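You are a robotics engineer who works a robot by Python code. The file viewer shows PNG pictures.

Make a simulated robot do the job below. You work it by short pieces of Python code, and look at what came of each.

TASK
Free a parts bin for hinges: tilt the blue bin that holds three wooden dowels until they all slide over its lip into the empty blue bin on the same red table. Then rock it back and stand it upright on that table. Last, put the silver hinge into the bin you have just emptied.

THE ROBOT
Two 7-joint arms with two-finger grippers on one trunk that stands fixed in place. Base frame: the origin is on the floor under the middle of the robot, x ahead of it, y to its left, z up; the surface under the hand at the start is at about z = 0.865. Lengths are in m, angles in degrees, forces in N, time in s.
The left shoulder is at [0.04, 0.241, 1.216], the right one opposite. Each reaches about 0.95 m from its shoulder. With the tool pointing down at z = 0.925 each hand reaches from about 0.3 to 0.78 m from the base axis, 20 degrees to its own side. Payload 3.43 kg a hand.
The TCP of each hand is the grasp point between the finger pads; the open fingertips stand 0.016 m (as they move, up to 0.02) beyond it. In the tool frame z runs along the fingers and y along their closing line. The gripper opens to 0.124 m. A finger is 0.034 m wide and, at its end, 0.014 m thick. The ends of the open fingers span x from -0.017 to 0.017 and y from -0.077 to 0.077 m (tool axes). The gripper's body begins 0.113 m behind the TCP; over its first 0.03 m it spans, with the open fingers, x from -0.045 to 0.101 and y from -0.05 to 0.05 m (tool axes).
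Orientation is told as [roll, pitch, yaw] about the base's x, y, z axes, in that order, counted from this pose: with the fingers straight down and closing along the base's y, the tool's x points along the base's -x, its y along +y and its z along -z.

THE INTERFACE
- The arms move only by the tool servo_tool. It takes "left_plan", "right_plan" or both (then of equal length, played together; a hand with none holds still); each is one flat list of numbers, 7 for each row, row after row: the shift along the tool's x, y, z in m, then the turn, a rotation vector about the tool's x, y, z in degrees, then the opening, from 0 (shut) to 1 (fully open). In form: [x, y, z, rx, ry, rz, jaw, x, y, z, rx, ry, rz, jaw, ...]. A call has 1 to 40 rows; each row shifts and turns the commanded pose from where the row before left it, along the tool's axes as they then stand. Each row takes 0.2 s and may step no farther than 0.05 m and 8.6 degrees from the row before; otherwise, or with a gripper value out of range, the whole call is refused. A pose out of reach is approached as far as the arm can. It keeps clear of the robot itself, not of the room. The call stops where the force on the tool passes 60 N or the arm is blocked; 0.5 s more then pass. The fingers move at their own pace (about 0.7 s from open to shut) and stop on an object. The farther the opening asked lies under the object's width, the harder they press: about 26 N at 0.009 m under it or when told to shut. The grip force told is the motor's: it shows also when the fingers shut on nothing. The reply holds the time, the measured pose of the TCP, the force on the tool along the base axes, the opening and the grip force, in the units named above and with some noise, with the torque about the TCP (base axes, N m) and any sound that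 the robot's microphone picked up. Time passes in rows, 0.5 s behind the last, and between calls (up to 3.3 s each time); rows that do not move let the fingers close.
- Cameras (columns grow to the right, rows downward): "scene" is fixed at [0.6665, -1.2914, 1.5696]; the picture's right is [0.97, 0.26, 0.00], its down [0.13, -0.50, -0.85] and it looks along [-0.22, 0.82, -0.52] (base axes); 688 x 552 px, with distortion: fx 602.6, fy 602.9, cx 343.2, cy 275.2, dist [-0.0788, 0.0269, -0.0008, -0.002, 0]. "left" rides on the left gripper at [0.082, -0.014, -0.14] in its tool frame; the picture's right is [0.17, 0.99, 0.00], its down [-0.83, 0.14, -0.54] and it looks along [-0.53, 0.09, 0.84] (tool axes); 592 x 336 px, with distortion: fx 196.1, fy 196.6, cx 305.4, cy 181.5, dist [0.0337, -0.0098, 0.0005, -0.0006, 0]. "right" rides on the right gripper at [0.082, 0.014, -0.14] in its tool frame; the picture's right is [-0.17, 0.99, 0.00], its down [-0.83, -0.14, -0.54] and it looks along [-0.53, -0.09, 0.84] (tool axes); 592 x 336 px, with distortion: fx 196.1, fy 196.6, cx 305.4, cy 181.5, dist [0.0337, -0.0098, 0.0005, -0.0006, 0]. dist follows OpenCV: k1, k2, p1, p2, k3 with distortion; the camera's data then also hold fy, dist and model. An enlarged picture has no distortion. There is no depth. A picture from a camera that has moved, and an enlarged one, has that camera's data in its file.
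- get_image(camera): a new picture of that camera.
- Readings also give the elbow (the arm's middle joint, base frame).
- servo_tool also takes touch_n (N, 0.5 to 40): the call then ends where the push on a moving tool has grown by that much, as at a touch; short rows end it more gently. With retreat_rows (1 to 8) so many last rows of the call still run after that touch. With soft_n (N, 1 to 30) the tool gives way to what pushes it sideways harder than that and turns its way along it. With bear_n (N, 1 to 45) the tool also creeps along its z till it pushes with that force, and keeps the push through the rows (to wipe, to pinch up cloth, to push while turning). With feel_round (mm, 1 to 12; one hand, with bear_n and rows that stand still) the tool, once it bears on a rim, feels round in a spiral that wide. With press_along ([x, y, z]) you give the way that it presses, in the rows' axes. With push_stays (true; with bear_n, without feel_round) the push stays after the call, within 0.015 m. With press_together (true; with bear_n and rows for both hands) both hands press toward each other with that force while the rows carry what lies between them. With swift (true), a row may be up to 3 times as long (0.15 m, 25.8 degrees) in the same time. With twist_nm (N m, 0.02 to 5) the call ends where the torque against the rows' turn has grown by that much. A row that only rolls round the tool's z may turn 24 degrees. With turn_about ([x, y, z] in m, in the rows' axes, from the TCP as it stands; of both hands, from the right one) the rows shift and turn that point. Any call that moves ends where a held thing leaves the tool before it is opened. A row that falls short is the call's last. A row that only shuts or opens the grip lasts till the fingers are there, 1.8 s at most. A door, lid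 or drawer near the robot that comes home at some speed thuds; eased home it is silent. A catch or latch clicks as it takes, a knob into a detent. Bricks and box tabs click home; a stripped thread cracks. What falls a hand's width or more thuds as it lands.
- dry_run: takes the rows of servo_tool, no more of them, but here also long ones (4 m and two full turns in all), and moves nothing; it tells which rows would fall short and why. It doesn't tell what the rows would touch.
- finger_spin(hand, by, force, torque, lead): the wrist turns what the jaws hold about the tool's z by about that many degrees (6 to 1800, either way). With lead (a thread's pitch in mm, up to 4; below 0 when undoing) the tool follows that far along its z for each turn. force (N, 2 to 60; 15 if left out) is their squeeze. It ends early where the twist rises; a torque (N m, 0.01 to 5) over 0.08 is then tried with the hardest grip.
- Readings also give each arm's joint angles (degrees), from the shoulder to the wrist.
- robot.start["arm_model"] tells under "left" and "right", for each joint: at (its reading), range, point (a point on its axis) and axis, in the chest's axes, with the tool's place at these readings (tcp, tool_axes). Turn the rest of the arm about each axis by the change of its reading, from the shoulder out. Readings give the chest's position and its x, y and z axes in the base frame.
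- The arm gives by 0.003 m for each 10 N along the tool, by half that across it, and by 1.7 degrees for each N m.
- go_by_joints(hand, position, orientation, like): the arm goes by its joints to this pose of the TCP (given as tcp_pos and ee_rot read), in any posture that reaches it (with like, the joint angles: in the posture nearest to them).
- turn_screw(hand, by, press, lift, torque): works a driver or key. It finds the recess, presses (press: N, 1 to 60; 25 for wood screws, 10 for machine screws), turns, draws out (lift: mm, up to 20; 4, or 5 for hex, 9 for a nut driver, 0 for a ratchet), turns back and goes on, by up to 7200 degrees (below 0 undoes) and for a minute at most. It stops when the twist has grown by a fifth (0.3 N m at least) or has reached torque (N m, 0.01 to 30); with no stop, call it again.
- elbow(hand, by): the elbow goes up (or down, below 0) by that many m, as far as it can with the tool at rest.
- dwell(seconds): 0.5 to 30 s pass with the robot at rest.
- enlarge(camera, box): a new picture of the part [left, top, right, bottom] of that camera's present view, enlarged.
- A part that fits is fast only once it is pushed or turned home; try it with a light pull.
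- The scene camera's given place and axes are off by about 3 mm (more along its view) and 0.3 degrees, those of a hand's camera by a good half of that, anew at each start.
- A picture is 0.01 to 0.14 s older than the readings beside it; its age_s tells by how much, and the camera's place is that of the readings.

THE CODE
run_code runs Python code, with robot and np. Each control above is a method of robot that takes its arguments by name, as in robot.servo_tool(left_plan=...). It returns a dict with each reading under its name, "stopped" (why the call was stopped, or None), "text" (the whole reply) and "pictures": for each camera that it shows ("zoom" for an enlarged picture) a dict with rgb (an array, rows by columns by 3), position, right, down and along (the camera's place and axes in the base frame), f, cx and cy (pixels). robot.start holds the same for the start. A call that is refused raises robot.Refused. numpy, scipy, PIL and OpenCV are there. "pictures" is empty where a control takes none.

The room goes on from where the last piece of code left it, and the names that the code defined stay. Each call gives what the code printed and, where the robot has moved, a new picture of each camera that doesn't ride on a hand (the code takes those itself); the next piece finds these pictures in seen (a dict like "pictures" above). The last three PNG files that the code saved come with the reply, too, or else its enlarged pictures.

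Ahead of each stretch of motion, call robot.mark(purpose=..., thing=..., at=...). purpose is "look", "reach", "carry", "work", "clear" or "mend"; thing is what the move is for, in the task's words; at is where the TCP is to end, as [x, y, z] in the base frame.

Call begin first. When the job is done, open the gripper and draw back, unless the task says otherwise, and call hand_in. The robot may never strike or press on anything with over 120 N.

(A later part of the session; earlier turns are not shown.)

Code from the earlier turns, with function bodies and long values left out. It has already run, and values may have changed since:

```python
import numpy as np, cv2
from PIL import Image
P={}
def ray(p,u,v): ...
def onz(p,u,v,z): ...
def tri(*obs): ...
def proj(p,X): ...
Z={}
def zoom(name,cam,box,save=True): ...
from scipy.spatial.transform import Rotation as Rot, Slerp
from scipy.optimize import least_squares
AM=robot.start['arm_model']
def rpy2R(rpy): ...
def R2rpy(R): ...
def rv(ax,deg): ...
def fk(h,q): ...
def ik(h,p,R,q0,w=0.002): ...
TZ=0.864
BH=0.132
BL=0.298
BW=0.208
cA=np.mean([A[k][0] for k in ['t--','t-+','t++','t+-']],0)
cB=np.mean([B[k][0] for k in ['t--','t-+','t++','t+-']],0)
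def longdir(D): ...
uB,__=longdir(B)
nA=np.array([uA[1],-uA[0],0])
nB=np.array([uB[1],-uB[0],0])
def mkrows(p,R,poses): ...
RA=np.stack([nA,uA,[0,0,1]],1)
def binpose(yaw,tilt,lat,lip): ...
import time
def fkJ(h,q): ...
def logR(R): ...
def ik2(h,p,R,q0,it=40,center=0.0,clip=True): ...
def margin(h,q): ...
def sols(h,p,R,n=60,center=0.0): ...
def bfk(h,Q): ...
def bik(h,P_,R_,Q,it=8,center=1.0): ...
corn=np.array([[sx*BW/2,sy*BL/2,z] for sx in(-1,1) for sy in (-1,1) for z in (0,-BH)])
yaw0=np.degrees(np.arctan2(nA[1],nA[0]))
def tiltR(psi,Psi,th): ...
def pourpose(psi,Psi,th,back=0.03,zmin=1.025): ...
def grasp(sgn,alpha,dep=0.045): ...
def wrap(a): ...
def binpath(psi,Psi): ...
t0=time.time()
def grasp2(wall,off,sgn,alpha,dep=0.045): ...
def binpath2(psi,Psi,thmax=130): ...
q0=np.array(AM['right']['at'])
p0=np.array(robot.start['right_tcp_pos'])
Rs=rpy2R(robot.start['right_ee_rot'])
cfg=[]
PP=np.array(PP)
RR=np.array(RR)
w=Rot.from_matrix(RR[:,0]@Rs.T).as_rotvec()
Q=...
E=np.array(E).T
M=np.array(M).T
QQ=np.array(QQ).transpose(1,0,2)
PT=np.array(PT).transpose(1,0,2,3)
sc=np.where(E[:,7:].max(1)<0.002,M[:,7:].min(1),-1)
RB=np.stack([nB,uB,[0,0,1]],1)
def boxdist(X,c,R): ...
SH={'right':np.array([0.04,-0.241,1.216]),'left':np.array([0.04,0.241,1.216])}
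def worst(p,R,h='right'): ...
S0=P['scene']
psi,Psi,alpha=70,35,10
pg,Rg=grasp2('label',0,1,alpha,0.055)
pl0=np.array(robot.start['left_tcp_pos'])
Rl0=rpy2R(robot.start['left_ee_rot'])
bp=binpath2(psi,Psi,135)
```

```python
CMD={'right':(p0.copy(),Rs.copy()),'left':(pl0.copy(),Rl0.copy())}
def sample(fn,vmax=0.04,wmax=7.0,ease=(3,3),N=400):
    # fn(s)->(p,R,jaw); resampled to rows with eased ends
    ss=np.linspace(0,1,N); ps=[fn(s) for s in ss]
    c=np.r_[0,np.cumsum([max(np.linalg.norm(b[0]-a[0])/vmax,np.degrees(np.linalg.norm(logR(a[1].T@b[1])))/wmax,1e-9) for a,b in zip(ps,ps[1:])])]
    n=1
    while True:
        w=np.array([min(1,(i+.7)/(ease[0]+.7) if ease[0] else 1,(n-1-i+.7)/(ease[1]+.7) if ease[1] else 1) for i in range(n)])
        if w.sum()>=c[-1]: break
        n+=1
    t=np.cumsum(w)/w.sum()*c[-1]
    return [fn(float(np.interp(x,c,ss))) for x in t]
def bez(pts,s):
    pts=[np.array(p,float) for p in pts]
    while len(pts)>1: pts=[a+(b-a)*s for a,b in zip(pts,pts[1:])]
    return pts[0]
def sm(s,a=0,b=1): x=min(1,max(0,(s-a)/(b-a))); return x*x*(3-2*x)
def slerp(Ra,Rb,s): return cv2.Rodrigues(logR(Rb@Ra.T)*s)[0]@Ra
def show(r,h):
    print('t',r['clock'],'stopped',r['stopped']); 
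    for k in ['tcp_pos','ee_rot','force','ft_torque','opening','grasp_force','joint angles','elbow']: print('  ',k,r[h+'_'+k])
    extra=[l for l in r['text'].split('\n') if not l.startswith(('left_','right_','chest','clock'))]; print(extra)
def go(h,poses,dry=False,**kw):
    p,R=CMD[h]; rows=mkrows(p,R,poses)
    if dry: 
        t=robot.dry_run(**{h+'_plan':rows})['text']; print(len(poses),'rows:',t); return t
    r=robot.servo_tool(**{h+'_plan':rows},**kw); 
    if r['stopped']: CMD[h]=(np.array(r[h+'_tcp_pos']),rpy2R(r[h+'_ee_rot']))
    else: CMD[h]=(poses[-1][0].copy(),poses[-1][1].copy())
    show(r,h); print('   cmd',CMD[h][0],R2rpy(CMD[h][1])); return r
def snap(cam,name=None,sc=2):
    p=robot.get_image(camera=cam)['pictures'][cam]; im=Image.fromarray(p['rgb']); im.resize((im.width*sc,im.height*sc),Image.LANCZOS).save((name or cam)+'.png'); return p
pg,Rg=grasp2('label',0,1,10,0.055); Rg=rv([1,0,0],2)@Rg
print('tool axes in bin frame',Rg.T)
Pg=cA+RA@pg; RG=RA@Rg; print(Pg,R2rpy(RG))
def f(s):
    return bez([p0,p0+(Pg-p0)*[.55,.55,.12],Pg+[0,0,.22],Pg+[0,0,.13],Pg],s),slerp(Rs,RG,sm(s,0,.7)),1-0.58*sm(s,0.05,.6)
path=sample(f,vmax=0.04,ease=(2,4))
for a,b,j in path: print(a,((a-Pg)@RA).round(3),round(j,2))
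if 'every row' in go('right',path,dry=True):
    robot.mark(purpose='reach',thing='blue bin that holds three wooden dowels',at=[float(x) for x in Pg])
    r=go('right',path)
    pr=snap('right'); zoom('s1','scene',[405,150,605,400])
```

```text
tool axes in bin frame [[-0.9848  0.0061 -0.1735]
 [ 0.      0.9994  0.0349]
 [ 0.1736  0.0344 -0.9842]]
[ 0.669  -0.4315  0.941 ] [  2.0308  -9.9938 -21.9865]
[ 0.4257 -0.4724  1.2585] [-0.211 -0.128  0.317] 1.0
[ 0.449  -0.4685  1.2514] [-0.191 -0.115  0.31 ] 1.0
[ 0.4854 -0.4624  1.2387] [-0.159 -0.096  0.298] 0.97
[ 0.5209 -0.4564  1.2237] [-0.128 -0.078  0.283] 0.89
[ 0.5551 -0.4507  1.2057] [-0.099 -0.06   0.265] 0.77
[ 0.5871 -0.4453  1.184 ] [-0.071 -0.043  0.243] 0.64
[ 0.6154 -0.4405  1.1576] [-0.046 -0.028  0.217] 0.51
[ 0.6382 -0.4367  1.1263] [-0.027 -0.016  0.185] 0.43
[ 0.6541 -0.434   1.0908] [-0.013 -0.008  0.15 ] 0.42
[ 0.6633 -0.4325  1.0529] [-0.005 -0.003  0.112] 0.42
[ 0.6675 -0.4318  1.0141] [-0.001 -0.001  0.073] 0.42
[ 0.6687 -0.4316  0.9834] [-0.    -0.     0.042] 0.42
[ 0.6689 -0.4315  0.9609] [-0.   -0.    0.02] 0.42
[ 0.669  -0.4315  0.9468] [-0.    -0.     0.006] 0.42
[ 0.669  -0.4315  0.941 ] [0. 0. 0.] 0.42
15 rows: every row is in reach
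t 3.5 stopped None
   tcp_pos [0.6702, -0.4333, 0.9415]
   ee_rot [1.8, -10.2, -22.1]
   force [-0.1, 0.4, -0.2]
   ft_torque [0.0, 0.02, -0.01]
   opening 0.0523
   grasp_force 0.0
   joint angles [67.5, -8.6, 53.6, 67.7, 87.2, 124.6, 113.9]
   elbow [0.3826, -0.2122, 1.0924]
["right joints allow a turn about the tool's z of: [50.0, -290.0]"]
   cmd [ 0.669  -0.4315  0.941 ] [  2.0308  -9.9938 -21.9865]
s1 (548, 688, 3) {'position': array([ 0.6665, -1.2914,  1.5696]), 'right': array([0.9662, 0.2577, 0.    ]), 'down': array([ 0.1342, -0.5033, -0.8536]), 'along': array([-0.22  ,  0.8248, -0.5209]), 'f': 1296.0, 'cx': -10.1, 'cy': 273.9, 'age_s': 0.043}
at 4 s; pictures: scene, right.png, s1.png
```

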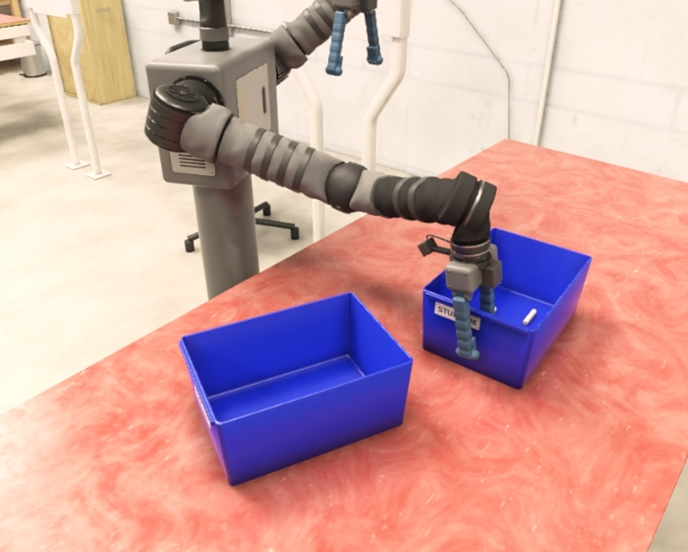

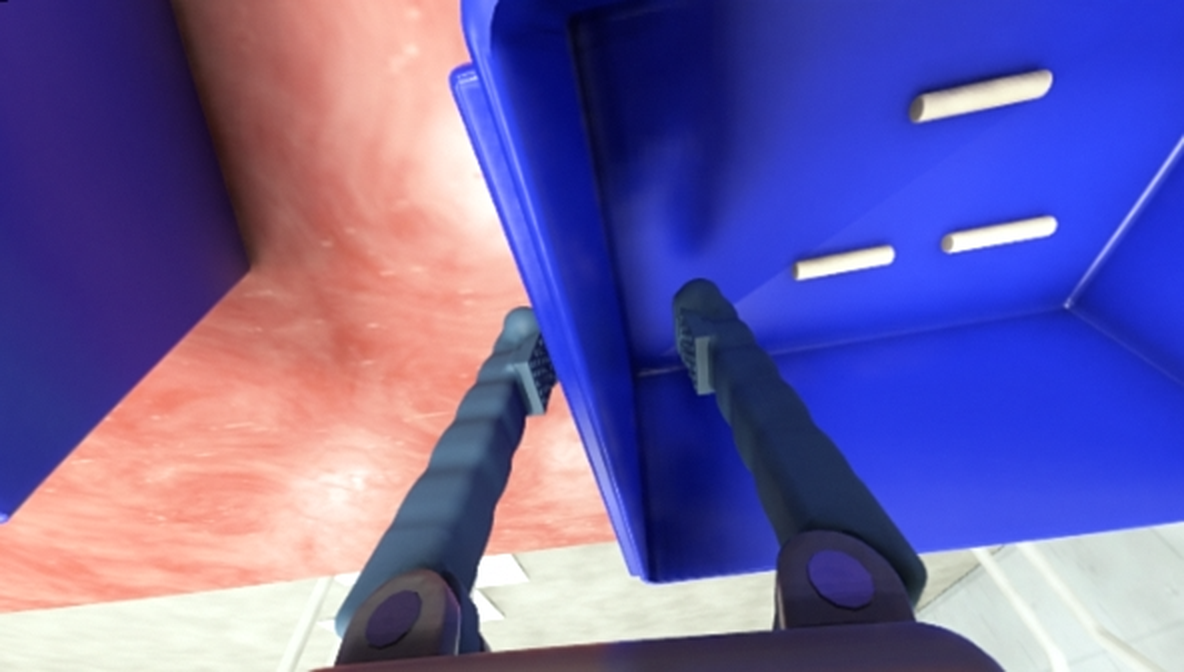

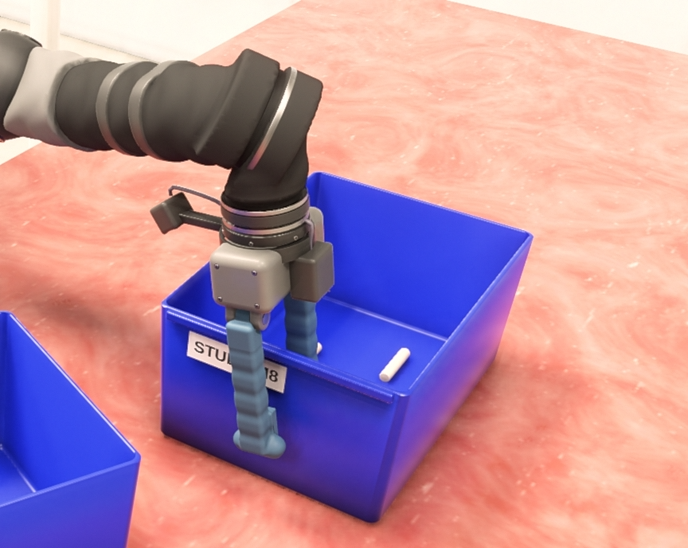

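```python
edges=[(0,2),(2,6),(6,4),(4,0),(1,3),(3,7),(7,5),(5,1),(0,1),(2,3),(4,5),(6,7)]
corn2=corn.copy(); corn2[1::2,:2]-=np.sign(corn2[1::2,:2])*0.005
def overlay(p,c,R,name,sc=2):
    im=cv2.resize(p['rgb'],None,fx=sc,fy=sc,interpolation=cv2.INTER_CUBIC); X=c+corn2@R.T
    for a,b in edges:
        L=X[a]+(X[b]-X[a])*np.linspace(0,1,20)[:,None]; L=L[(L-p['position'])@p['along']>0.03]
        L=L[np.linalg.norm(np.cross(L-p['position'],p['along']),axis=1)/((L-p['position'])@p['along'])<1.8]
        if len(L)>1: cv2.polylines(im,[((proj(p,L)+.5)*sc).astype(np.int32)],False,(0,255,0),1)
    Image.fromarray(im).save(name+'.png')
overlay(pr,cA,RA,'ov0')
r0=robot.get_image(camera='scene')
robot.mark(purpose='reach',thing='blue bin that holds three wooden dowels',at=[float(x) for x in Pg])
r=go('right',[(Pg,RG,0.0)])
if r['right_opening']<0.008 and np.linalg.norm(r['right_force'])<10:
    d=np.array([-0.5,-0.86,0]); Pl=Pg+[0,0,0.075]+d*0.008
    robot.mark(purpose='carry',thing='blue bin that holds three wooden dowels',at=[float(x) for x in Pl])
    r=go('right',sample(lambda s:(Pg+[0,0,0.075*s]+d*0.008*s*s,RG,0.0),vmax=0.018,ease=(3,2)))
    pr=snap('right'); zoom('s1','scene',[395,120,615,400])
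```

```text
t 4.6 stopped None
   tcp_pos [0.6695, -0.4336, 0.942]
   ee_rot [1.8, -10.2, -22.1]
   force [-2.0, -2.0, -0.4]
   ft_torque [-0.11, -0.17, -0.07]
   opening 0.0038
   grasp_force 23.4
   joint angles [67.4, -8.6, 53.6, 67.8, 87.3, 124.5, 113.9]
   elbow [0.386, -0.2139, 1.0909]
["right joints allow a turn about the tool's z of: [50.0, -290.0]"]
   cmd [ 0.669  -0.4315  0.941 ] [  2.0308  -9.9938 -21.9865]
t 6.6 stopped None
   tcp_pos [0.6649, -0.4401, 1.0167]
   ee_rot [1.7, -10.1, -22.0]
   force [0.5, 1.1, -4.1]
   ft_torque [-0.16, 0.12, 0.01]
   opening 0.0045
   grasp_force 23.9
   joint angles [74.8, -8.1, 53.9, 68.2, 75.8, 133.5, 105.7]
   elbow [0.3991, -0.2159, 1.1377]
["right joints allow a turn about the tool's z of: [70.0, -290.0]"]
   cmd [ 0.665  -0.4384  1.016 ] [  2.0308  -9.9938 -21.9865]
s1 (548, 688, 3) {'position': array([ 0.6665, -1.2914,  1.5696]), 'right': array([0.9662, 0.2577, 0.    ]), 'down': array([ 0.1342, -0.5033, -0.8536]), 'along': array([-0.22  ,  0.8248, -0.5209]), 'f': 1154.7, 'cx': 27.7, 'cy': 303.4, 'age_s': 0.054}
at 7 s; pictures: scene, ov0.png, right.png, s1.png
```

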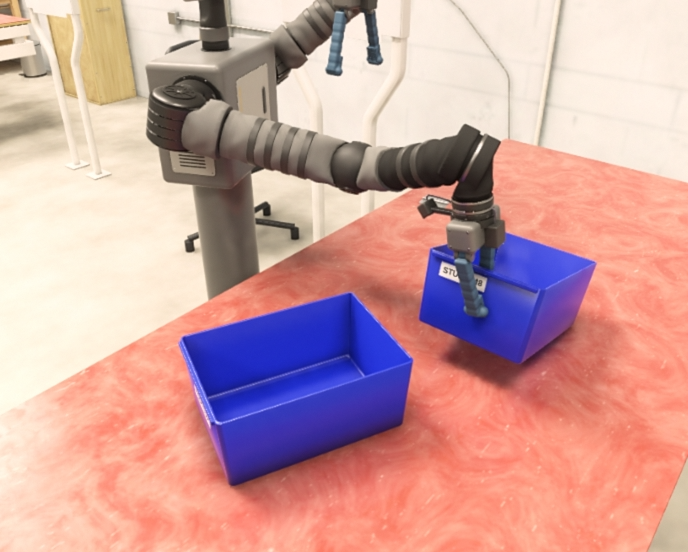

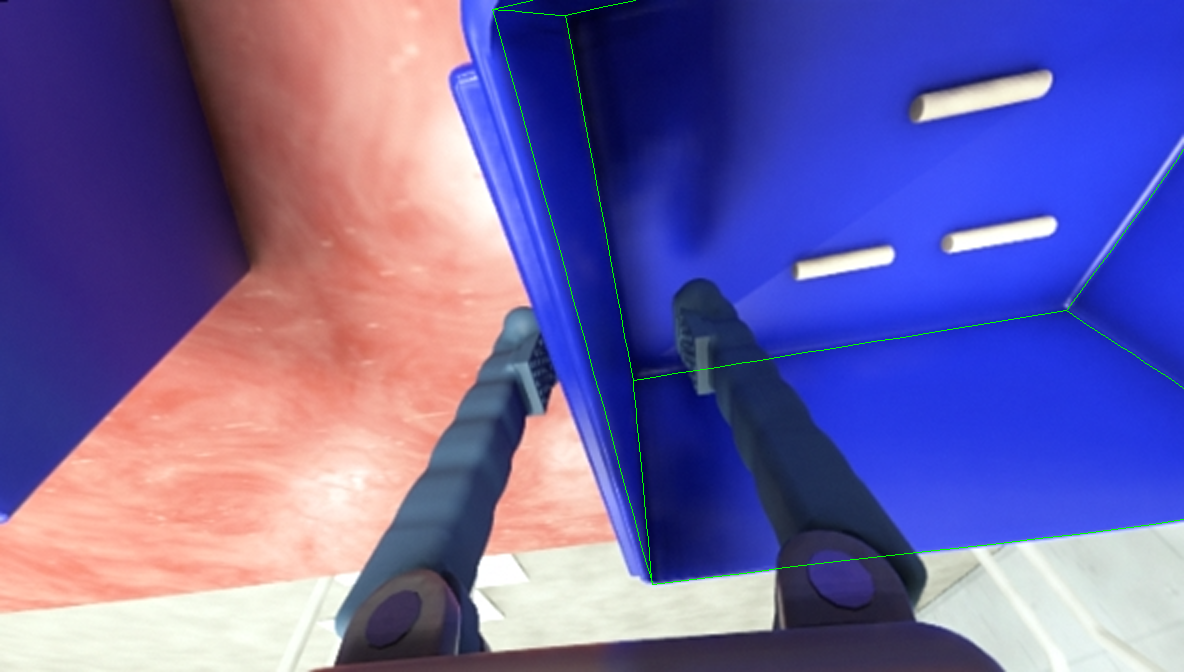

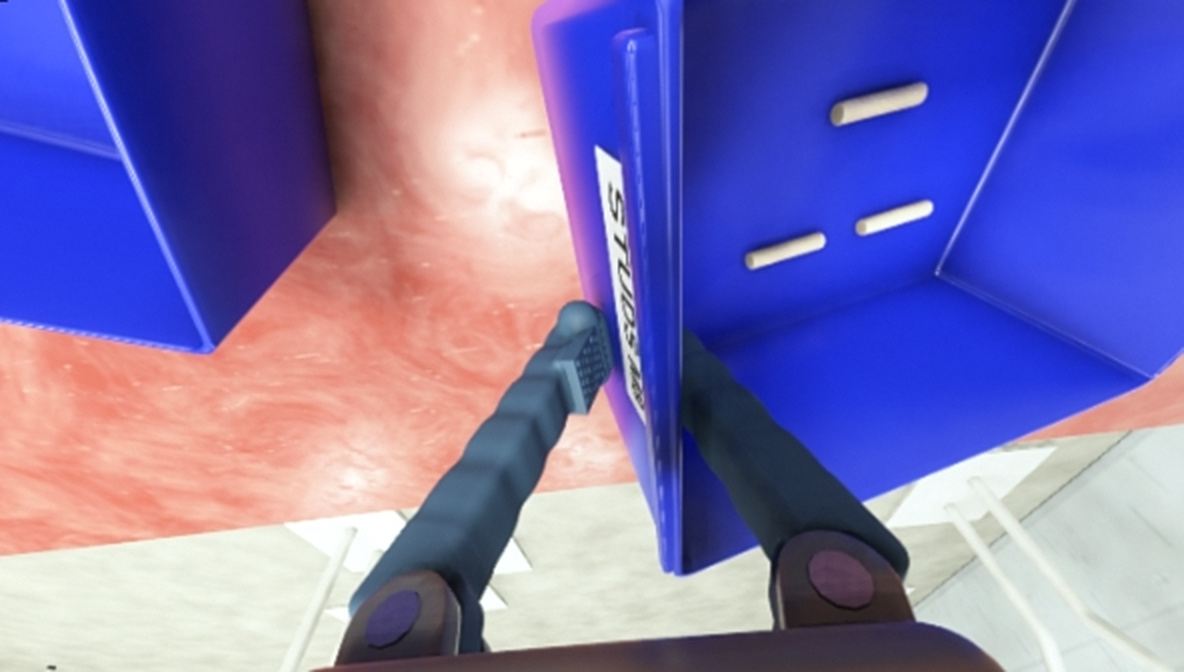

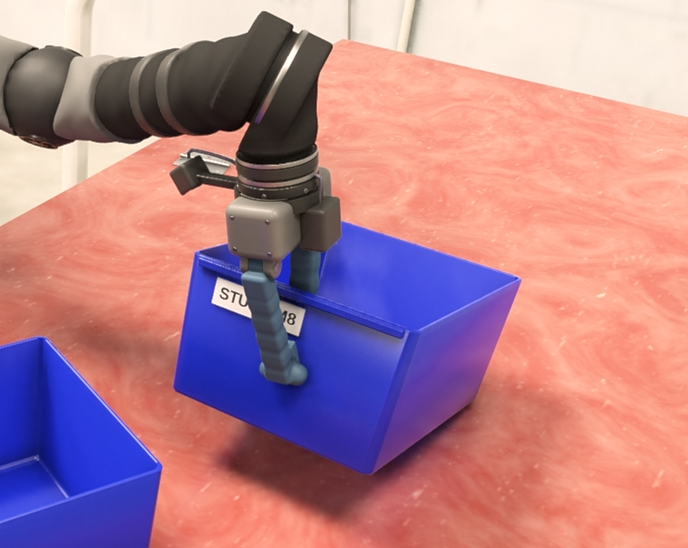

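```python
def T(sx,sy): return np.array([sx*BW/2,sy*BL/2,0])
def Bo(sx,sy,ins=0.005,z=-BH): return np.array([sx*(BW/2-ins),sy*(BL/2-ins),z])
def fit(obs,c0,R0_):
    def f(x):
        R=cv2.Rodrigues(x[3:])[0]@R0_; c=c0+x[:3]; out=[]
        for p,X,uv in obs:
            o,d=ray(p,*uv); v=c+R@X-o; out+=list((v-d*(v@d))*1000)
        return out
    s=least_squares(f,np.zeros(6)); R=cv2.Rodrigues(s.x[3:])[0]@R0_; c=c0+s.x[:3]
    print('res mm',np.linalg.norm(s.fun.reshape(-1,3),axis=1).round(1)); return c,R
s1=Z['s1']
obs=[(s1,T(-1,-1),(197,253)),(s1,T(1,-1),(413,334)),(s1,T(1,1),(521,279)),(s1,Bo(-1,-1),(175,386)),(s1,Bo(1,-1),(370,474)),(s1,Bo(1,1),(473,402)),
(pr,Bo(1,1,.007,-.128),(469,136)),(pr,T(1,1),(576,188.5)),(pr,T(1,-1),(339,286.5))]
c1,R1=fit(obs,cA+[0,0,.04],rv(nA,-15)@RA)
print(c1,Rot.from_matrix(RA.T@R1).as_rotvec(degrees=True)); print((c1+corn2@R1.T))
pt_,Rt_=np.array(r['right_tcp_pos']),rpy2R(r['right_ee_rot'])
print('tcp in bin',R1.T@(pt_-c1)); print('rim mid in tool',Rt_.T@(c1+R1@[0,-BL/2,0]-pt_))
zoom('z1','right',[240,110,460,330]); zoom('z2','scene',[435,220,515,330])
print(robot.get_image(camera='left')['text'])
```

```text
res mm [1.6 3.2 1.7 3.9 1.2 3.8 1.5 3.9 4.2]
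[ 0.7313 -0.2886  1.0286] [-15.615    0.733   -2.4977]
[[ 0.5778 -0.3769  1.0695]
 [ 0.569  -0.4066  0.941 ]
 [ 0.695  -0.1149  0.9892]
 [ 0.6822 -0.1535  0.8634]
 [ 0.7675 -0.4622  1.0681]
 [ 0.7496 -0.4878  0.9396]
 [ 0.8847 -0.2002  0.9878]
 [ 0.8628 -0.2346  0.8621]]
tcp in bin [ 0.0017 -0.1561 -0.056 ]
rim mid in tool [-0.0087  0.0235 -0.0507]
z1 (335, 592, 3) {'position': array([ 0.572 , -0.392 ,  1.1396]), 'right': array([0.5164, 0.8543, 0.0598]), 'down': array([ 0.6118, -0.4169,  0.6723]), 'along': array([ 0.5993, -0.3105, -0.7378]), 'f': 303.0, 'cx': 228.6, 'cy': 109.5, 'age_s': 0.044}
z2 (548, 688, 3) {'position': array([ 0.6665, -1.2914,  1.5696]), 'right': array([0.9662, 0.2577, 0.    ]), 'down': array([ 0.1342, -0.5033, -0.8536]), 'along': array([-0.22  ,  0.8248, -0.5209]), 'f': 2978.9, 'cx': -312.2, 'cy': 274.5, 'age_s': 0.054}
taken
at 7 s; pictures: z1.png, z2.png
```

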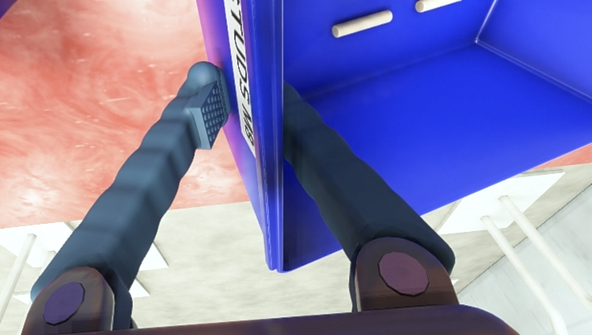

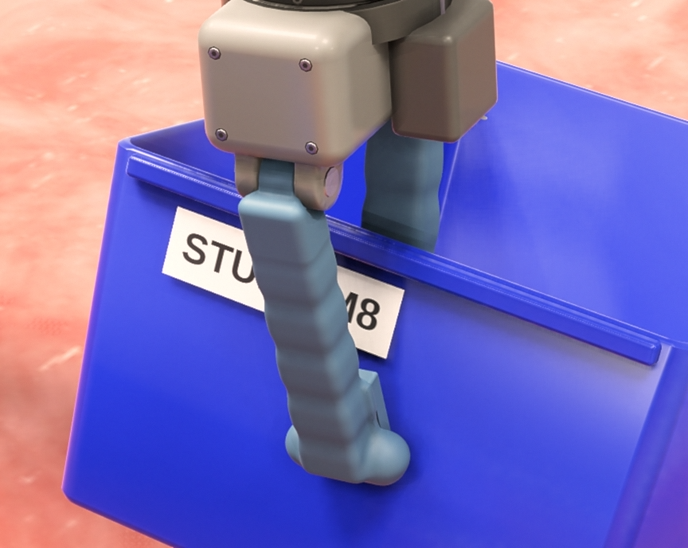

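```python
Pa=CMD['right'][0].copy(); Pl2=Pa+[-0.010,-0.017,0.07]
robot.mark(purpose='carry',thing='blue bin that holds three wooden dowels',at=[float(x) for x in Pl2])
r=go('right',sample(lambda s:(Pa+(Pl2-Pa)*s,RG,0.0),vmax=0.016,ease=(2,2)))
pr=snap('right'); zoom('s1','scene',[385,100,615,400])
```

```text
t 8.5 stopped None
   tcp_pos [0.6563, -0.4565, 1.0879]
   ee_rot [1.7, -10.0, -22.0]
   force [0.0, 0.2, -3.9]
   ft_torque [-0.45, 0.19, 0.0]
   opening 0.0048
   grasp_force 23.5
   joint angles [83.1, -6.5, 55.9, 66.2, 64.7, 139.9, 98.3]
   elbow [0.4049, -0.2251, 1.1872]
["right joints allow a turn about the tool's z of: [80.0, -310.0]"]
   cmd [ 0.655  -0.4554  1.086 ] [  2.0308  -9.9938 -21.9865]
s1 (548, 688, 3) {'position': array([ 0.6665, -1.2914,  1.5696]), 'right': array([0.9662, 0.2577, 0.    ]), 'down': array([ 0.1342, -0.5033, -0.8536]), 'along': array([-0.22  ,  0.8248, -0.5209]), 'f': 1076.9, 'cx': 57.6, 'cy': 319.9, 'age_s': 0.038}
at 8 s; pictures: scene, right.png, s1.png
```

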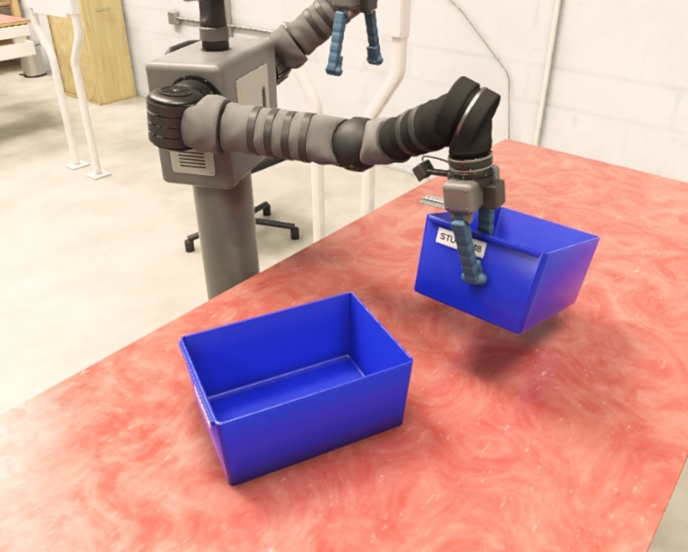

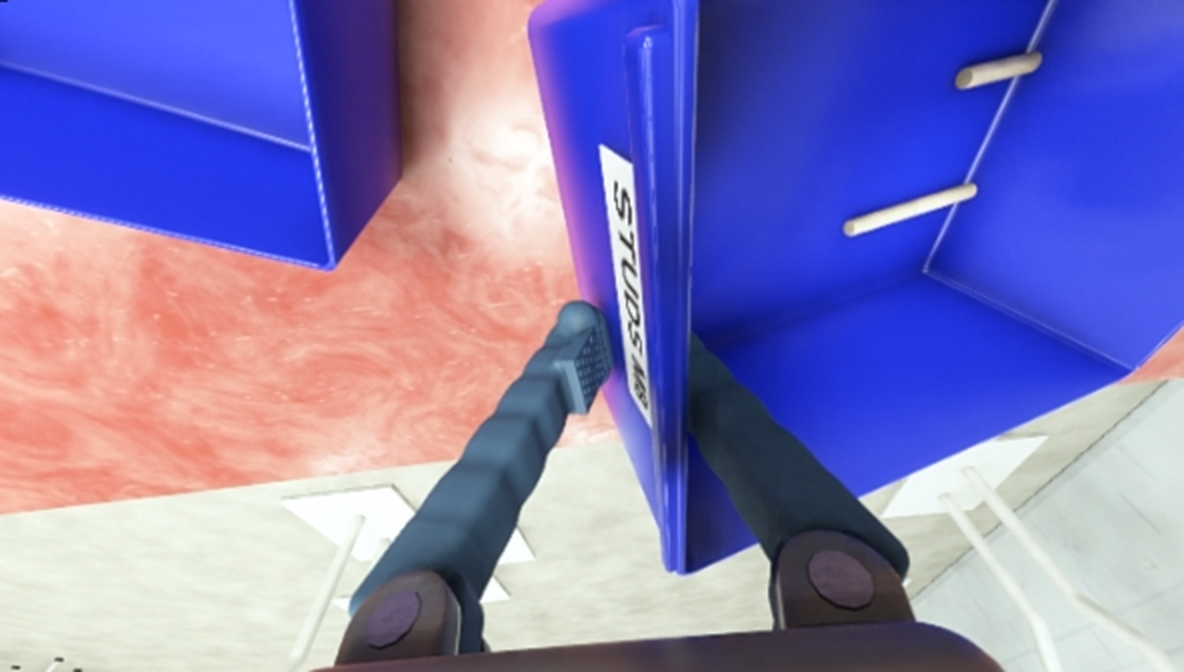

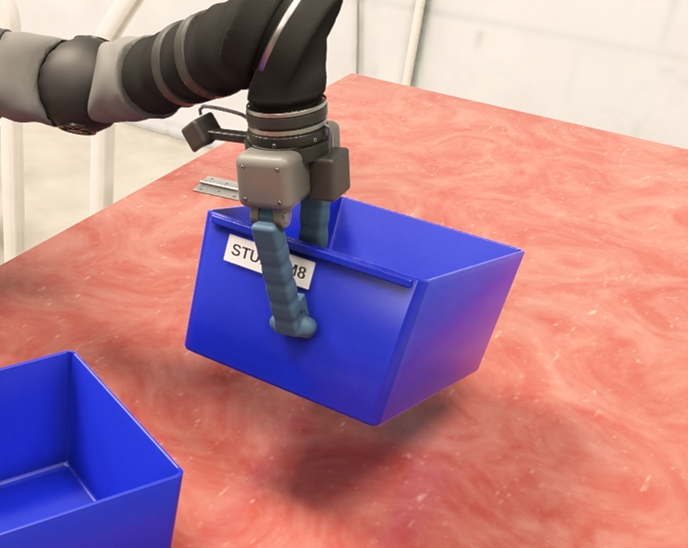

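```python
s1=Z['s1']
obs=[(s1,T(-1,-1),(209,210)),(s1,T(1,-1),(422,281)),(s1,T(1,1),(523,251)),(s1,Bo(-1,-1),(186,348)),(s1,Bo(1,-1),(376,427)),(s1,Bo(1,1),(478,370)),
(pr,Bo(1,1,.007,-.128),(463,135)),(pr,T(1,1),(568,184.5)),(pr,T(1,-1),(340,286.5))]
c1,R1=fit(obs,cA+[0,0,.1],rv(nA,-15)@RA)
print(c1,Rot.from_matrix(RA.T@R1).as_rotvec(degrees=True)); print((c1+corn2@R1.T)[:,2])
pt_,Rt_=np.array(r['right_tcp_pos']),rpy2R(r['right_ee_rot'])
print('tcp in bin',R1.T@(pt_-c1)); print('rim mid in tool',Rt_.T@(c1+R1@[0,-BL/2,0]-pt_))
piv=np.array([0.0,-0.1475,-0.069])
def toolpose(c,Rb,delta):
    Rd=rv([1,0,0],delta); return c+Rb@(piv+Rd@(pg-piv)),Rb@Rd@Rg
def binfrom(p,R,delta):
    Rd=rv([1,0,0],delta); Rb=R@(Rd@Rg).T; return p-Rb@(piv+Rd@(pg-piv)),Rb
cm,Rm=binfrom(pt_,Rt_,17.5); print('model',cm,cm-c1,Rot.from_matrix(R1.T@Rm).as_rotvec(degrees=True))
def Rbin(Y,beta,th): return rv([0,0,1],Y-90)@rv([0,1,0],beta)@rv([1,0,0],-th)
TH_EQ=86
def dl(tt): return float(np.clip(TH_EQ-tt,-15,17.5))
def pourT(Y,beta,tt,lat=0.025,back=0.035,zmin=1.02):
    d_=dl(tt); Rb=Rbin(Y,beta,tt+d_); ref=np.array([lat,BL/2,0])
    c=cB-uB*back-Rb@ref; c[2]+=zmin-(c+corn@Rb.T)[:,2].min()
    return toolpose(c,Rb,d_),c,Rb
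pc,Rc=CMD['right']
for Y,beta in [(41,25),(50,25),(58,25),(50,18),(35,25)]:
    ks=[pourT(Y,beta,tt)[0] for tt in (40,55,70,85,100,110,120,130,140,148)]
    mid=((pc+ks[0][0])/2+[0,0,.05],slerp(Rc,ks[0][1],.5))
    print(Y,beta,[k[0].round(3).tolist() for k in (ks[0],ks[2],ks[4],ks[8])]); print('   ',[tuple(float(x) for x in worst(*k)) for k in ks[4:]])
    print('   ',robot.dry_run(right_plan=mkrows(pc,Rc,[(a,b,0) for a,b in [mid]+ks]))['text'])
```

```text
res mm [2.8 2.6 2.  3.6 0.7 2.1 3.3 3.6 4.6]
[ 0.7216 -0.3051  1.0954] [-17.2322   0.434   -2.5086]
[1.1396 1.012  1.0513 0.9267 1.1394 1.0119 1.0511 0.9265]
tcp in bin [ 0.0024 -0.1552 -0.056 ]
rim mid in tool [-0.0074  0.0241 -0.0504]
model [ 0.7158 -0.307   1.0944] [-0.0057 -0.0018 -0.0009] [-0.5906 -0.7971  2.333 ]
41 25 [[0.271, -0.825, 1.331], [0.39, -0.762, 1.34], [0.389, -0.759, 1.333], [0.533, -0.624, 1.31]]
    [(0.599, 1.09, 0.122), (0.592, 1.063, 0.111), (0.587, 1.04, 0.104), (0.581, 1.014, 0.095), (0.575, 0.987, 0.083), (0.57, 0.966, 0.07)]
    right hand would fall short: row 2 (row 2: the arm is stretched; short by 0.012 m and 1.0 degrees; another posture of the arm reaches the last pose)
50 25 [[0.302, -0.84, 1.331], [0.41, -0.759, 1.34], [0.408, -0.756, 1.333], [0.53, -0.6, 1.31]]
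    [(0.576, 1.074, 0.115), (0.563, 1.043, 0.106), (0.553, 1.017, 0.101), (0.543, 0.989, 0.096), (0.534, 0.961, 0.089), (0.527, 0.939, 0.082)]
    right hand would fall short: row 2 (row 2: the arm is stretched; short by 0.04 m and 3.0 degrees; another posture of the arm reaches the last pose)
58 25 [[0.331, -0.849, 1.331], [0.427, -0.753, 1.34], [0.425, -0.751, 1.333], [0.524, -0.58, 1.31]]
    [(0.554, 1.06, 0.109), (0.536, 1.027, 0.103), (0.522, 0.998, 0.101), (0.508, 0.969, 0.099), (0.496, 0.94, 0.098), (0.487, 0.919, 0.096)]
    right hand would fall short: row 2 (row 2: the arm is stretched; short by 0.056 m and 5.0 degrees; another posture of the arm reaches the last pose)
50 18 [[0.282, -0.823, 1.332], [0.384, -0.736, 1.342], [0.382, -0.735, 1.335], [0.505, -0.58, 1.31]]
    [(0.544, 1.051, 0.106), (0.535, 1.022, 0.103), (0.53, 0.998, 0.1), (0.526, 0.973, 0.095), (0.523, 0.948, 0.088), (0.522, 0.93, 0.079)]
    every row is in reach
35 25 [[0.252, -0.813, 1.331], [0.377, -0.762, 1.34], [0.376, -0.759, 1.333], [0.534, -0.64, 1.31]]
    [(0.614, 1.102, 0.129), (0.609, 1.077, 0.117), (0.608, 1.057, 0.109), (0.605, 1.033, 0.097), (0.602, 1.007, 0.082), (0.598, 0.986, 0.067)]
    every row is in reach
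at 8 s; pictures: scene
```

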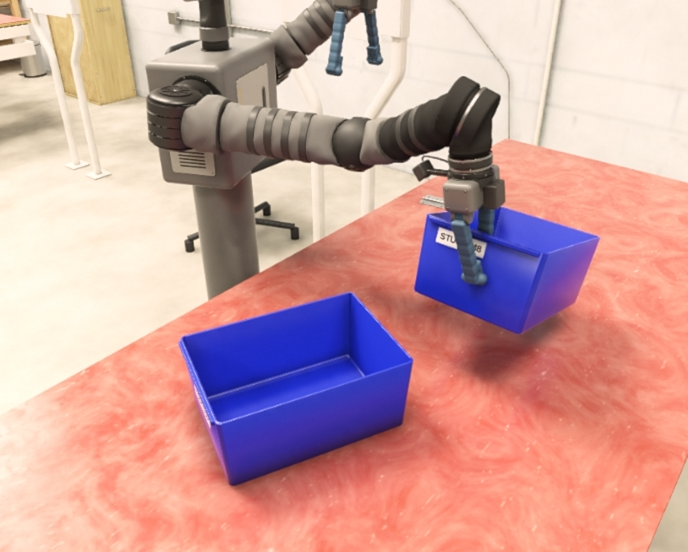

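```python
Y,beta=38,25
def edgepts(c,R):
    X=c+corn@R.T; return np.vstack([X[a]+(X[b]-X[a])*np.linspace(0,1,15)[:,None] for a,b in edges])
def clearB(c,R):
    return min(boxdist(edgepts(c,R),cB,RB).min(),boxdist(edgepts(cB,RB),c,R).min())
(pe,Re),ce,Rbe=pourT(Y,beta,70,lat=0.04,zmin=1.027)
pe=pe+[0,0,0.005]; print(pe)
Y0=yaw0+90
def f(s):
    tt=55*sm(s,0.1,1.0); Rb=Rbin(Y0+(Y-Y0)*sm(s,0,1),beta*sm(s,0.05,0.9),tt)
    p=bez([pc,pc+[-.012,-.02,.09],pc+(pe-pc)*[.4,.4,.9],pe],s)
    return p,Rb@Rg,0.0
print('start err',np.degrees(np.linalg.norm(logR(f(0)[1].T@Rc))))
path=sample(f,vmax=0.03,wmax=4.5,ease=(2,5))
for p,R,j in path:
    c,Rb=binfrom(p,R,17.5); print(p,'low',(c+corn@Rb.T)[:,2].min().round(3),'clearB',clearB(c,Rb).round(3),'tilt',np.degrees(np.arccos(Rb[2,2])).round())
ok=min(clearB(*binfrom(p,R,17.5)) for p,R,j in path)>0.02
if 'every row' in go('right',path,dry=True) and ok:
    robot.mark(purpose='carry',thing='blue bin that holds three wooden dowels',at=[float(x) for x in pe])
    r=go('right',path)
    pr=snap('right'); pl=snap('left'); zoom('s1','scene',[120,100,480,500])
```

```text
[ 0.3754 -0.7514  1.3519]
start err 0.0
[ 0.6538 -0.4572  1.0933] low 0.93 clearB 0.076 tilt 17.0
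[ 0.6499 -0.4623  1.1105] low 0.947 clearB 0.078 tilt 18.0
[ 0.6412 -0.4726  1.1365] low 0.966 clearB 0.088 tilt 19.0
[ 0.6305 -0.4844  1.1604] low 0.974 clearB 0.105 tilt 22.0
[ 0.62   -0.4956  1.1797] low 0.976 clearB 0.12 tilt 25.0
[ 0.6096 -0.5066  1.1965] low 0.975 clearB 0.129 tilt 29.0
[ 0.599  -0.5178  1.2118] low 0.974 clearB 0.133 tilt 33.0
[ 0.5878 -0.5294  1.2262] low 0.973 clearB 0.131 tilt 37.0
[ 0.5761 -0.5417  1.24  ] low 0.972 clearB 0.121 tilt 41.0
[ 0.5635 -0.5548  1.2534] low 0.973 clearB 0.105 tilt 46.0
[ 0.5498 -0.569   1.2665] low 0.975 clearB 0.085 tilt 50.0
[ 0.5347 -0.5846  1.2796] low 0.978 clearB 0.06 tilt 54.0
[ 0.5177 -0.6023  1.2927] low 0.983 clearB 0.029 tilt 58.0
[ 0.4993 -0.6214  1.3051] low 0.99 clearB 0.0 tilt 62.0
[ 0.4805 -0.641   1.3161] low 0.997 clearB 0.0 tilt 66.0
[ 0.4614 -0.6609  1.3257] low 1.004 clearB 0.008 tilt 69.0
[ 0.442  -0.6812  1.3339] low 1.011 clearB 0.015 tilt 71.0
[ 0.4224 -0.7018  1.3408] low 1.017 clearB 0.021 tilt 73.0
[ 0.4061 -0.7189  1.3455] low 1.021 clearB 0.025 tilt 73.0
[ 0.3932 -0.7325  1.3486] low 1.024 clearB 0.028 tilt 74.0
[ 0.3838 -0.7425  1.3505] low 1.026 clearB 0.03 tilt 74.0
[ 0.3778 -0.7488  1.3515] low 1.027 clearB 0.031 tilt 74.0
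[ 0.3754 -0.7514  1.3519] low 1.028 clearB 0.031 tilt 74.0
23 rows: right hand would fall short: row 12, 13 (row 12: the arm is stretched; short by 0.026 m and 5.0 degrees; no clear posture reaches the last pose from here; it does with the tool turned by [-10.0, 0.0, 11.0] degrees about the base axes)
at 8 s; pictures: scene
```

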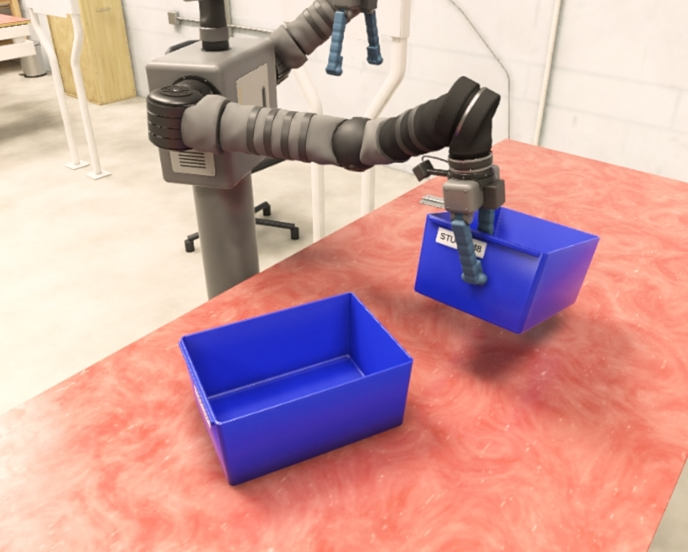

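```python
from scipy.optimize import minimize
def wd(p,R,h='right'): return np.linalg.norm(p-R[:,2]*0.245-SH[h])
for Y_,b_ in [(38,25),(35,25),(32,25),(35,22),(35,20),(38,20),(30,22)]:
    (pe,Re),_,_=pourT(Y_,b_,70,lat=0.04,zmin=1.027)
    print(Y_,b_,[round(wd(pe+[0,0,.005],Rbin(Y_,b_,t)@Rg),3) for t in (55,60,70)],[round(wd(*pourT(Y_,b_,t,lat=.04)[0]),3) for t in (100,120,140)],[float(x) for x in worst(*pourT(Y_,b_,140,lat=.04)[0])])
Y,beta=35,22
(pe,Re),ce,Rbe=pourT(Y,beta,70,lat=0.04,zmin=1.027); pe=pe+[0,0,0.007]
TT1=57
def mk(x):
    def f(s):
        tt=TT1*bez([0,x[6],x[7],1],s); Rb=Rbin(Y0+(Y-Y0)*bez([0,x[8],x[9],1],s),beta*bez([0,x[10],x[11],1],s),tt)
        return bez([pc,pc+x[0:3],pe+x[3:6],pe],s),Rb@Rg,0.0
    return f
def cost(x,pr_=False):
    f=mk(x); ps=[f(s) for s in np.linspace(0,1,22)]
    w=np.array([wd(p,R) for p,R,_ in ps]); cl=[]
    for p,R,_ in ps:
        c,Rb=binfrom(p,R,17.5); cl.append(clearB(c,Rb))
    cl=np.array(cl); P_=np.array([p for p,_,_ in ps]); L=np.linalg.norm(np.diff(P_,axis=0),axis=1).sum()
    if pr_: print(w.round(3),cl.round(3),L)
    return L+300*np.sum(np.maximum(w-0.675,0)**2)+300*np.sum(np.maximum(np.linspace(.06,.033,22)-cl,0)**2)+0.05*np.sum((x[6:]-[.33,.67]*3)**2)+20*np.sum(np.diff(P_,2,axis=0)**2)
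x0=np.r_[-.08,-.03,.15,0.05,.12,0.01,[.33,.67]*3]
s=minimize(cost,x0,method='L-BFGS-B',bounds=[(-.3,.3)]*6+[(0,1)]*6,options={'maxiter':40}); print(s.x); cost(s.x,True); xc=s.x
path=sample(mk(xc),vmax=0.03,wmax=4.5,ease=(3,5))
for p,R,j in path:
    c,Rb=binfrom(p,R,17.5); print(p,'low',(c+corn@Rb.T)[:,2].min().round(3),'clearB',clearB(c,Rb).round(3),'tilt',np.degrees(np.arccos(Rb[2,2])).round())
go('right',path,dry=True)
go('right',path+[pourT(Y,beta,t,lat=.04)[0]+(0,) for t in (70,85,100,110,120,130,140,146)],dry=True)
```

```text
38 25 [np.float64(0.708), np.float64(0.697), np.float64(0.675)] [np.float64(0.594), np.float64(0.585), np.float64(0.577)] [0.577, 0.989, 0.083]
35 25 [np.float64(0.712), np.float64(0.702), np.float64(0.681)] [np.float64(0.601), np.float64(0.596), np.float64(0.59)] [0.59, 0.998, 0.082]
32 25 [np.float64(0.716), np.float64(0.706), np.float64(0.686)] [np.float64(0.608), np.float64(0.607), np.float64(0.604)] [0.604, 1.009, 0.083]
35 22 [np.float64(0.693), np.float64(0.683), np.float64(0.663)] [np.float64(0.588), np.float64(0.587), np.float64(0.586)] [0.586, 0.992, 0.08]
35 20 [np.float64(0.679), np.float64(0.671), np.float64(0.651)] [np.float64(0.579), np.float64(0.581), np.float64(0.583)] [0.583, 0.988, 0.079]
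38 20 [np.float64(0.675), np.float64(0.666), np.float64(0.645)] [np.float64(0.572), np.float64(0.569), np.float64(0.569)] [0.569, 0.979, 0.08]
30 22 [np.float64(0.699), np.float64(0.691), np.float64(0.673)] [np.float64(0.6), np.float64(0.605), np.float64(0.608)] [0.608, 1.01, 0.081]
[-0.2338 -0.2454  0.2424 -0.0105  0.0388  0.0066  0.157   0.6757  0.3139
  0.3505  0.3069  0.4847]
[0.619 0.612 0.61  0.61  0.613 0.617 0.621 0.626 0.63  0.634 0.638 0.641
 0.644 0.646 0.648 0.651 0.655 0.659 0.664 0.671 0.679 0.69 ] [0.076 0.059 0.072 0.082 0.087 0.087 0.084 0.077 0.067 0.058 0.046 0.046
 0.045 0.045 0.043 0.042 0.04  0.038 0.036 0.035 0.034 0.033] 0.4969448958043136
[ 0.6518 -0.4587  1.0892] low 0.925 clearB 0.072 tilt 18.0
[ 0.6443 -0.4666  1.0971] low 0.931 clearB 0.065 tilt 18.0
[ 0.6321 -0.4791  1.1095] low 0.941 clearB 0.058 tilt 18.0
[ 0.6154 -0.4962  1.1266] low 0.953 clearB 0.062 tilt 19.0
[ 0.5986 -0.5131  1.1436] low 0.965 clearB 0.07 tilt 20.0
[ 0.5816 -0.5298  1.1607] low 0.976 clearB 0.076 tilt 21.0
[ 0.5644 -0.5465  1.1777] low 0.987 clearB 0.082 tilt 23.0
[ 0.547  -0.5629  1.1947] low 0.997 clearB 0.086 tilt 24.0
[ 0.5295 -0.5792  1.2117] low 1.007 clearB 0.088 tilt 26.0
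[ 0.5117 -0.5952  1.2286] low 1.015 clearB 0.087 tilt 28.0
[ 0.4937 -0.6111  1.2455] low 1.023 clearB 0.084 tilt 30.0
[ 0.4754 -0.6268  1.2623] low 1.03 clearB 0.078 tilt 32.0
[ 0.4569 -0.6422  1.279 ] low 1.035 clearB 0.068 tilt 35.0
[ 0.438  -0.6574  1.2955] low 1.039 clearB 0.059 tilt 38.0
[ 0.419  -0.6723  1.3117] low 1.041 clearB 0.045 tilt 43.0
[ 0.4026 -0.685   1.3251] low 1.042 clearB 0.046 tilt 47.0
[ 0.3893 -0.6953  1.3355] low 1.041 clearB 0.045 tilt 51.0
[ 0.3787 -0.7039  1.3435] low 1.039 clearB 0.043 tilt 55.0
[ 0.3706 -0.7112  1.3492] low 1.037 clearB 0.041 tilt 59.0
[ 0.3649 -0.7177  1.353 ] low 1.035 clearB 0.038 tilt 63.0
[ 0.3613 -0.7238  1.3552] low 1.033 clearB 0.036 tilt 67.0
[ 0.3599 -0.7288  1.356 ] low 1.031 clearB 0.035 tilt 70.0
[ 0.3597 -0.7328  1.356 ] low 1.03 clearB 0.034 tilt 73.0
[ 0.36   -0.7358  1.3557] low 1.03 clearB 0.033 tilt 74.0
[ 0.3605 -0.7378  1.3554] low 1.029 clearB 0.033 tilt 75.0
[ 0.3607 -0.7386  1.3553] low 1.029 clearB 0.033 tilt 76.0
26 rows: every row is in reach
34 rows: every row is in reach
at 8 s; pictures: scene
```

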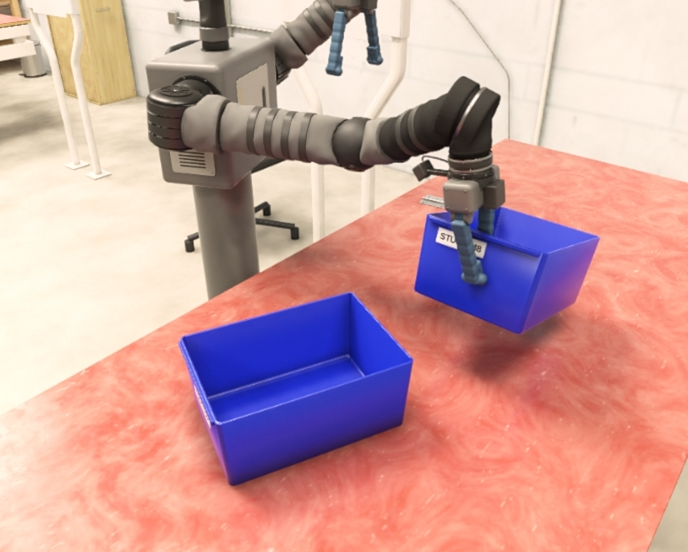

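```python
pe=pe-nB*0.01
path=sample(mk(xc),vmax=0.03,wmax=4.5,ease=(3,5))
print(min(clearB(*binfrom(p,R,17.5)) for p,R,j in path),max(wd(p,R) for p,R,j in path))
if 'every row' in go('right',path,dry=True):
    robot.mark(purpose='carry',thing='blue bin that holds three wooden dowels',at=[float(x) for x in pe])
    r=go('right',path)
    pr=snap('right'); pl=snap('left'); zoom('s1','scene',[120,100,480,500])
```

```text
0.032741196082591184 0.6807791464163359
26 rows: every row is in reach
t 14.0 stopped None
   tcp_pos [0.3555, -0.7327, 1.3555]
   ee_rot [-52.2, 16.0, -46.4]
   force [0.7, 0.0, -3.6]
   ft_torque [-0.22, -0.05, -0.02]
   opening 0.0048
   grasp_force 24.7
   joint angles [106.2, 21.6, 49.2, 37.9, -1.9, 138.3, 79.3]
   elbow [0.3517, -0.3983, 1.3299]
["right joints allow a turn about the tool's z of: [120.0, -280.0]"]
   cmd [ 0.3541 -0.7311  1.3553] [-52.2165  16.0554 -46.4879]
s1 (548, 688, 3) {'position': array([ 0.6665, -1.2914,  1.5696]), 'right': array([0.9662, 0.2577, 0.    ]), 'down': array([ 0.1342, -0.5033, -0.8536]), 'along': array([-0.22  ,  0.8248, -0.5209]), 'f': 811.2, 'cx': 403.1, 'cy': 239.0, 'age_s': 0.024}
at 14 s; pictures: scene, right.png, left.png, s1.png
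```

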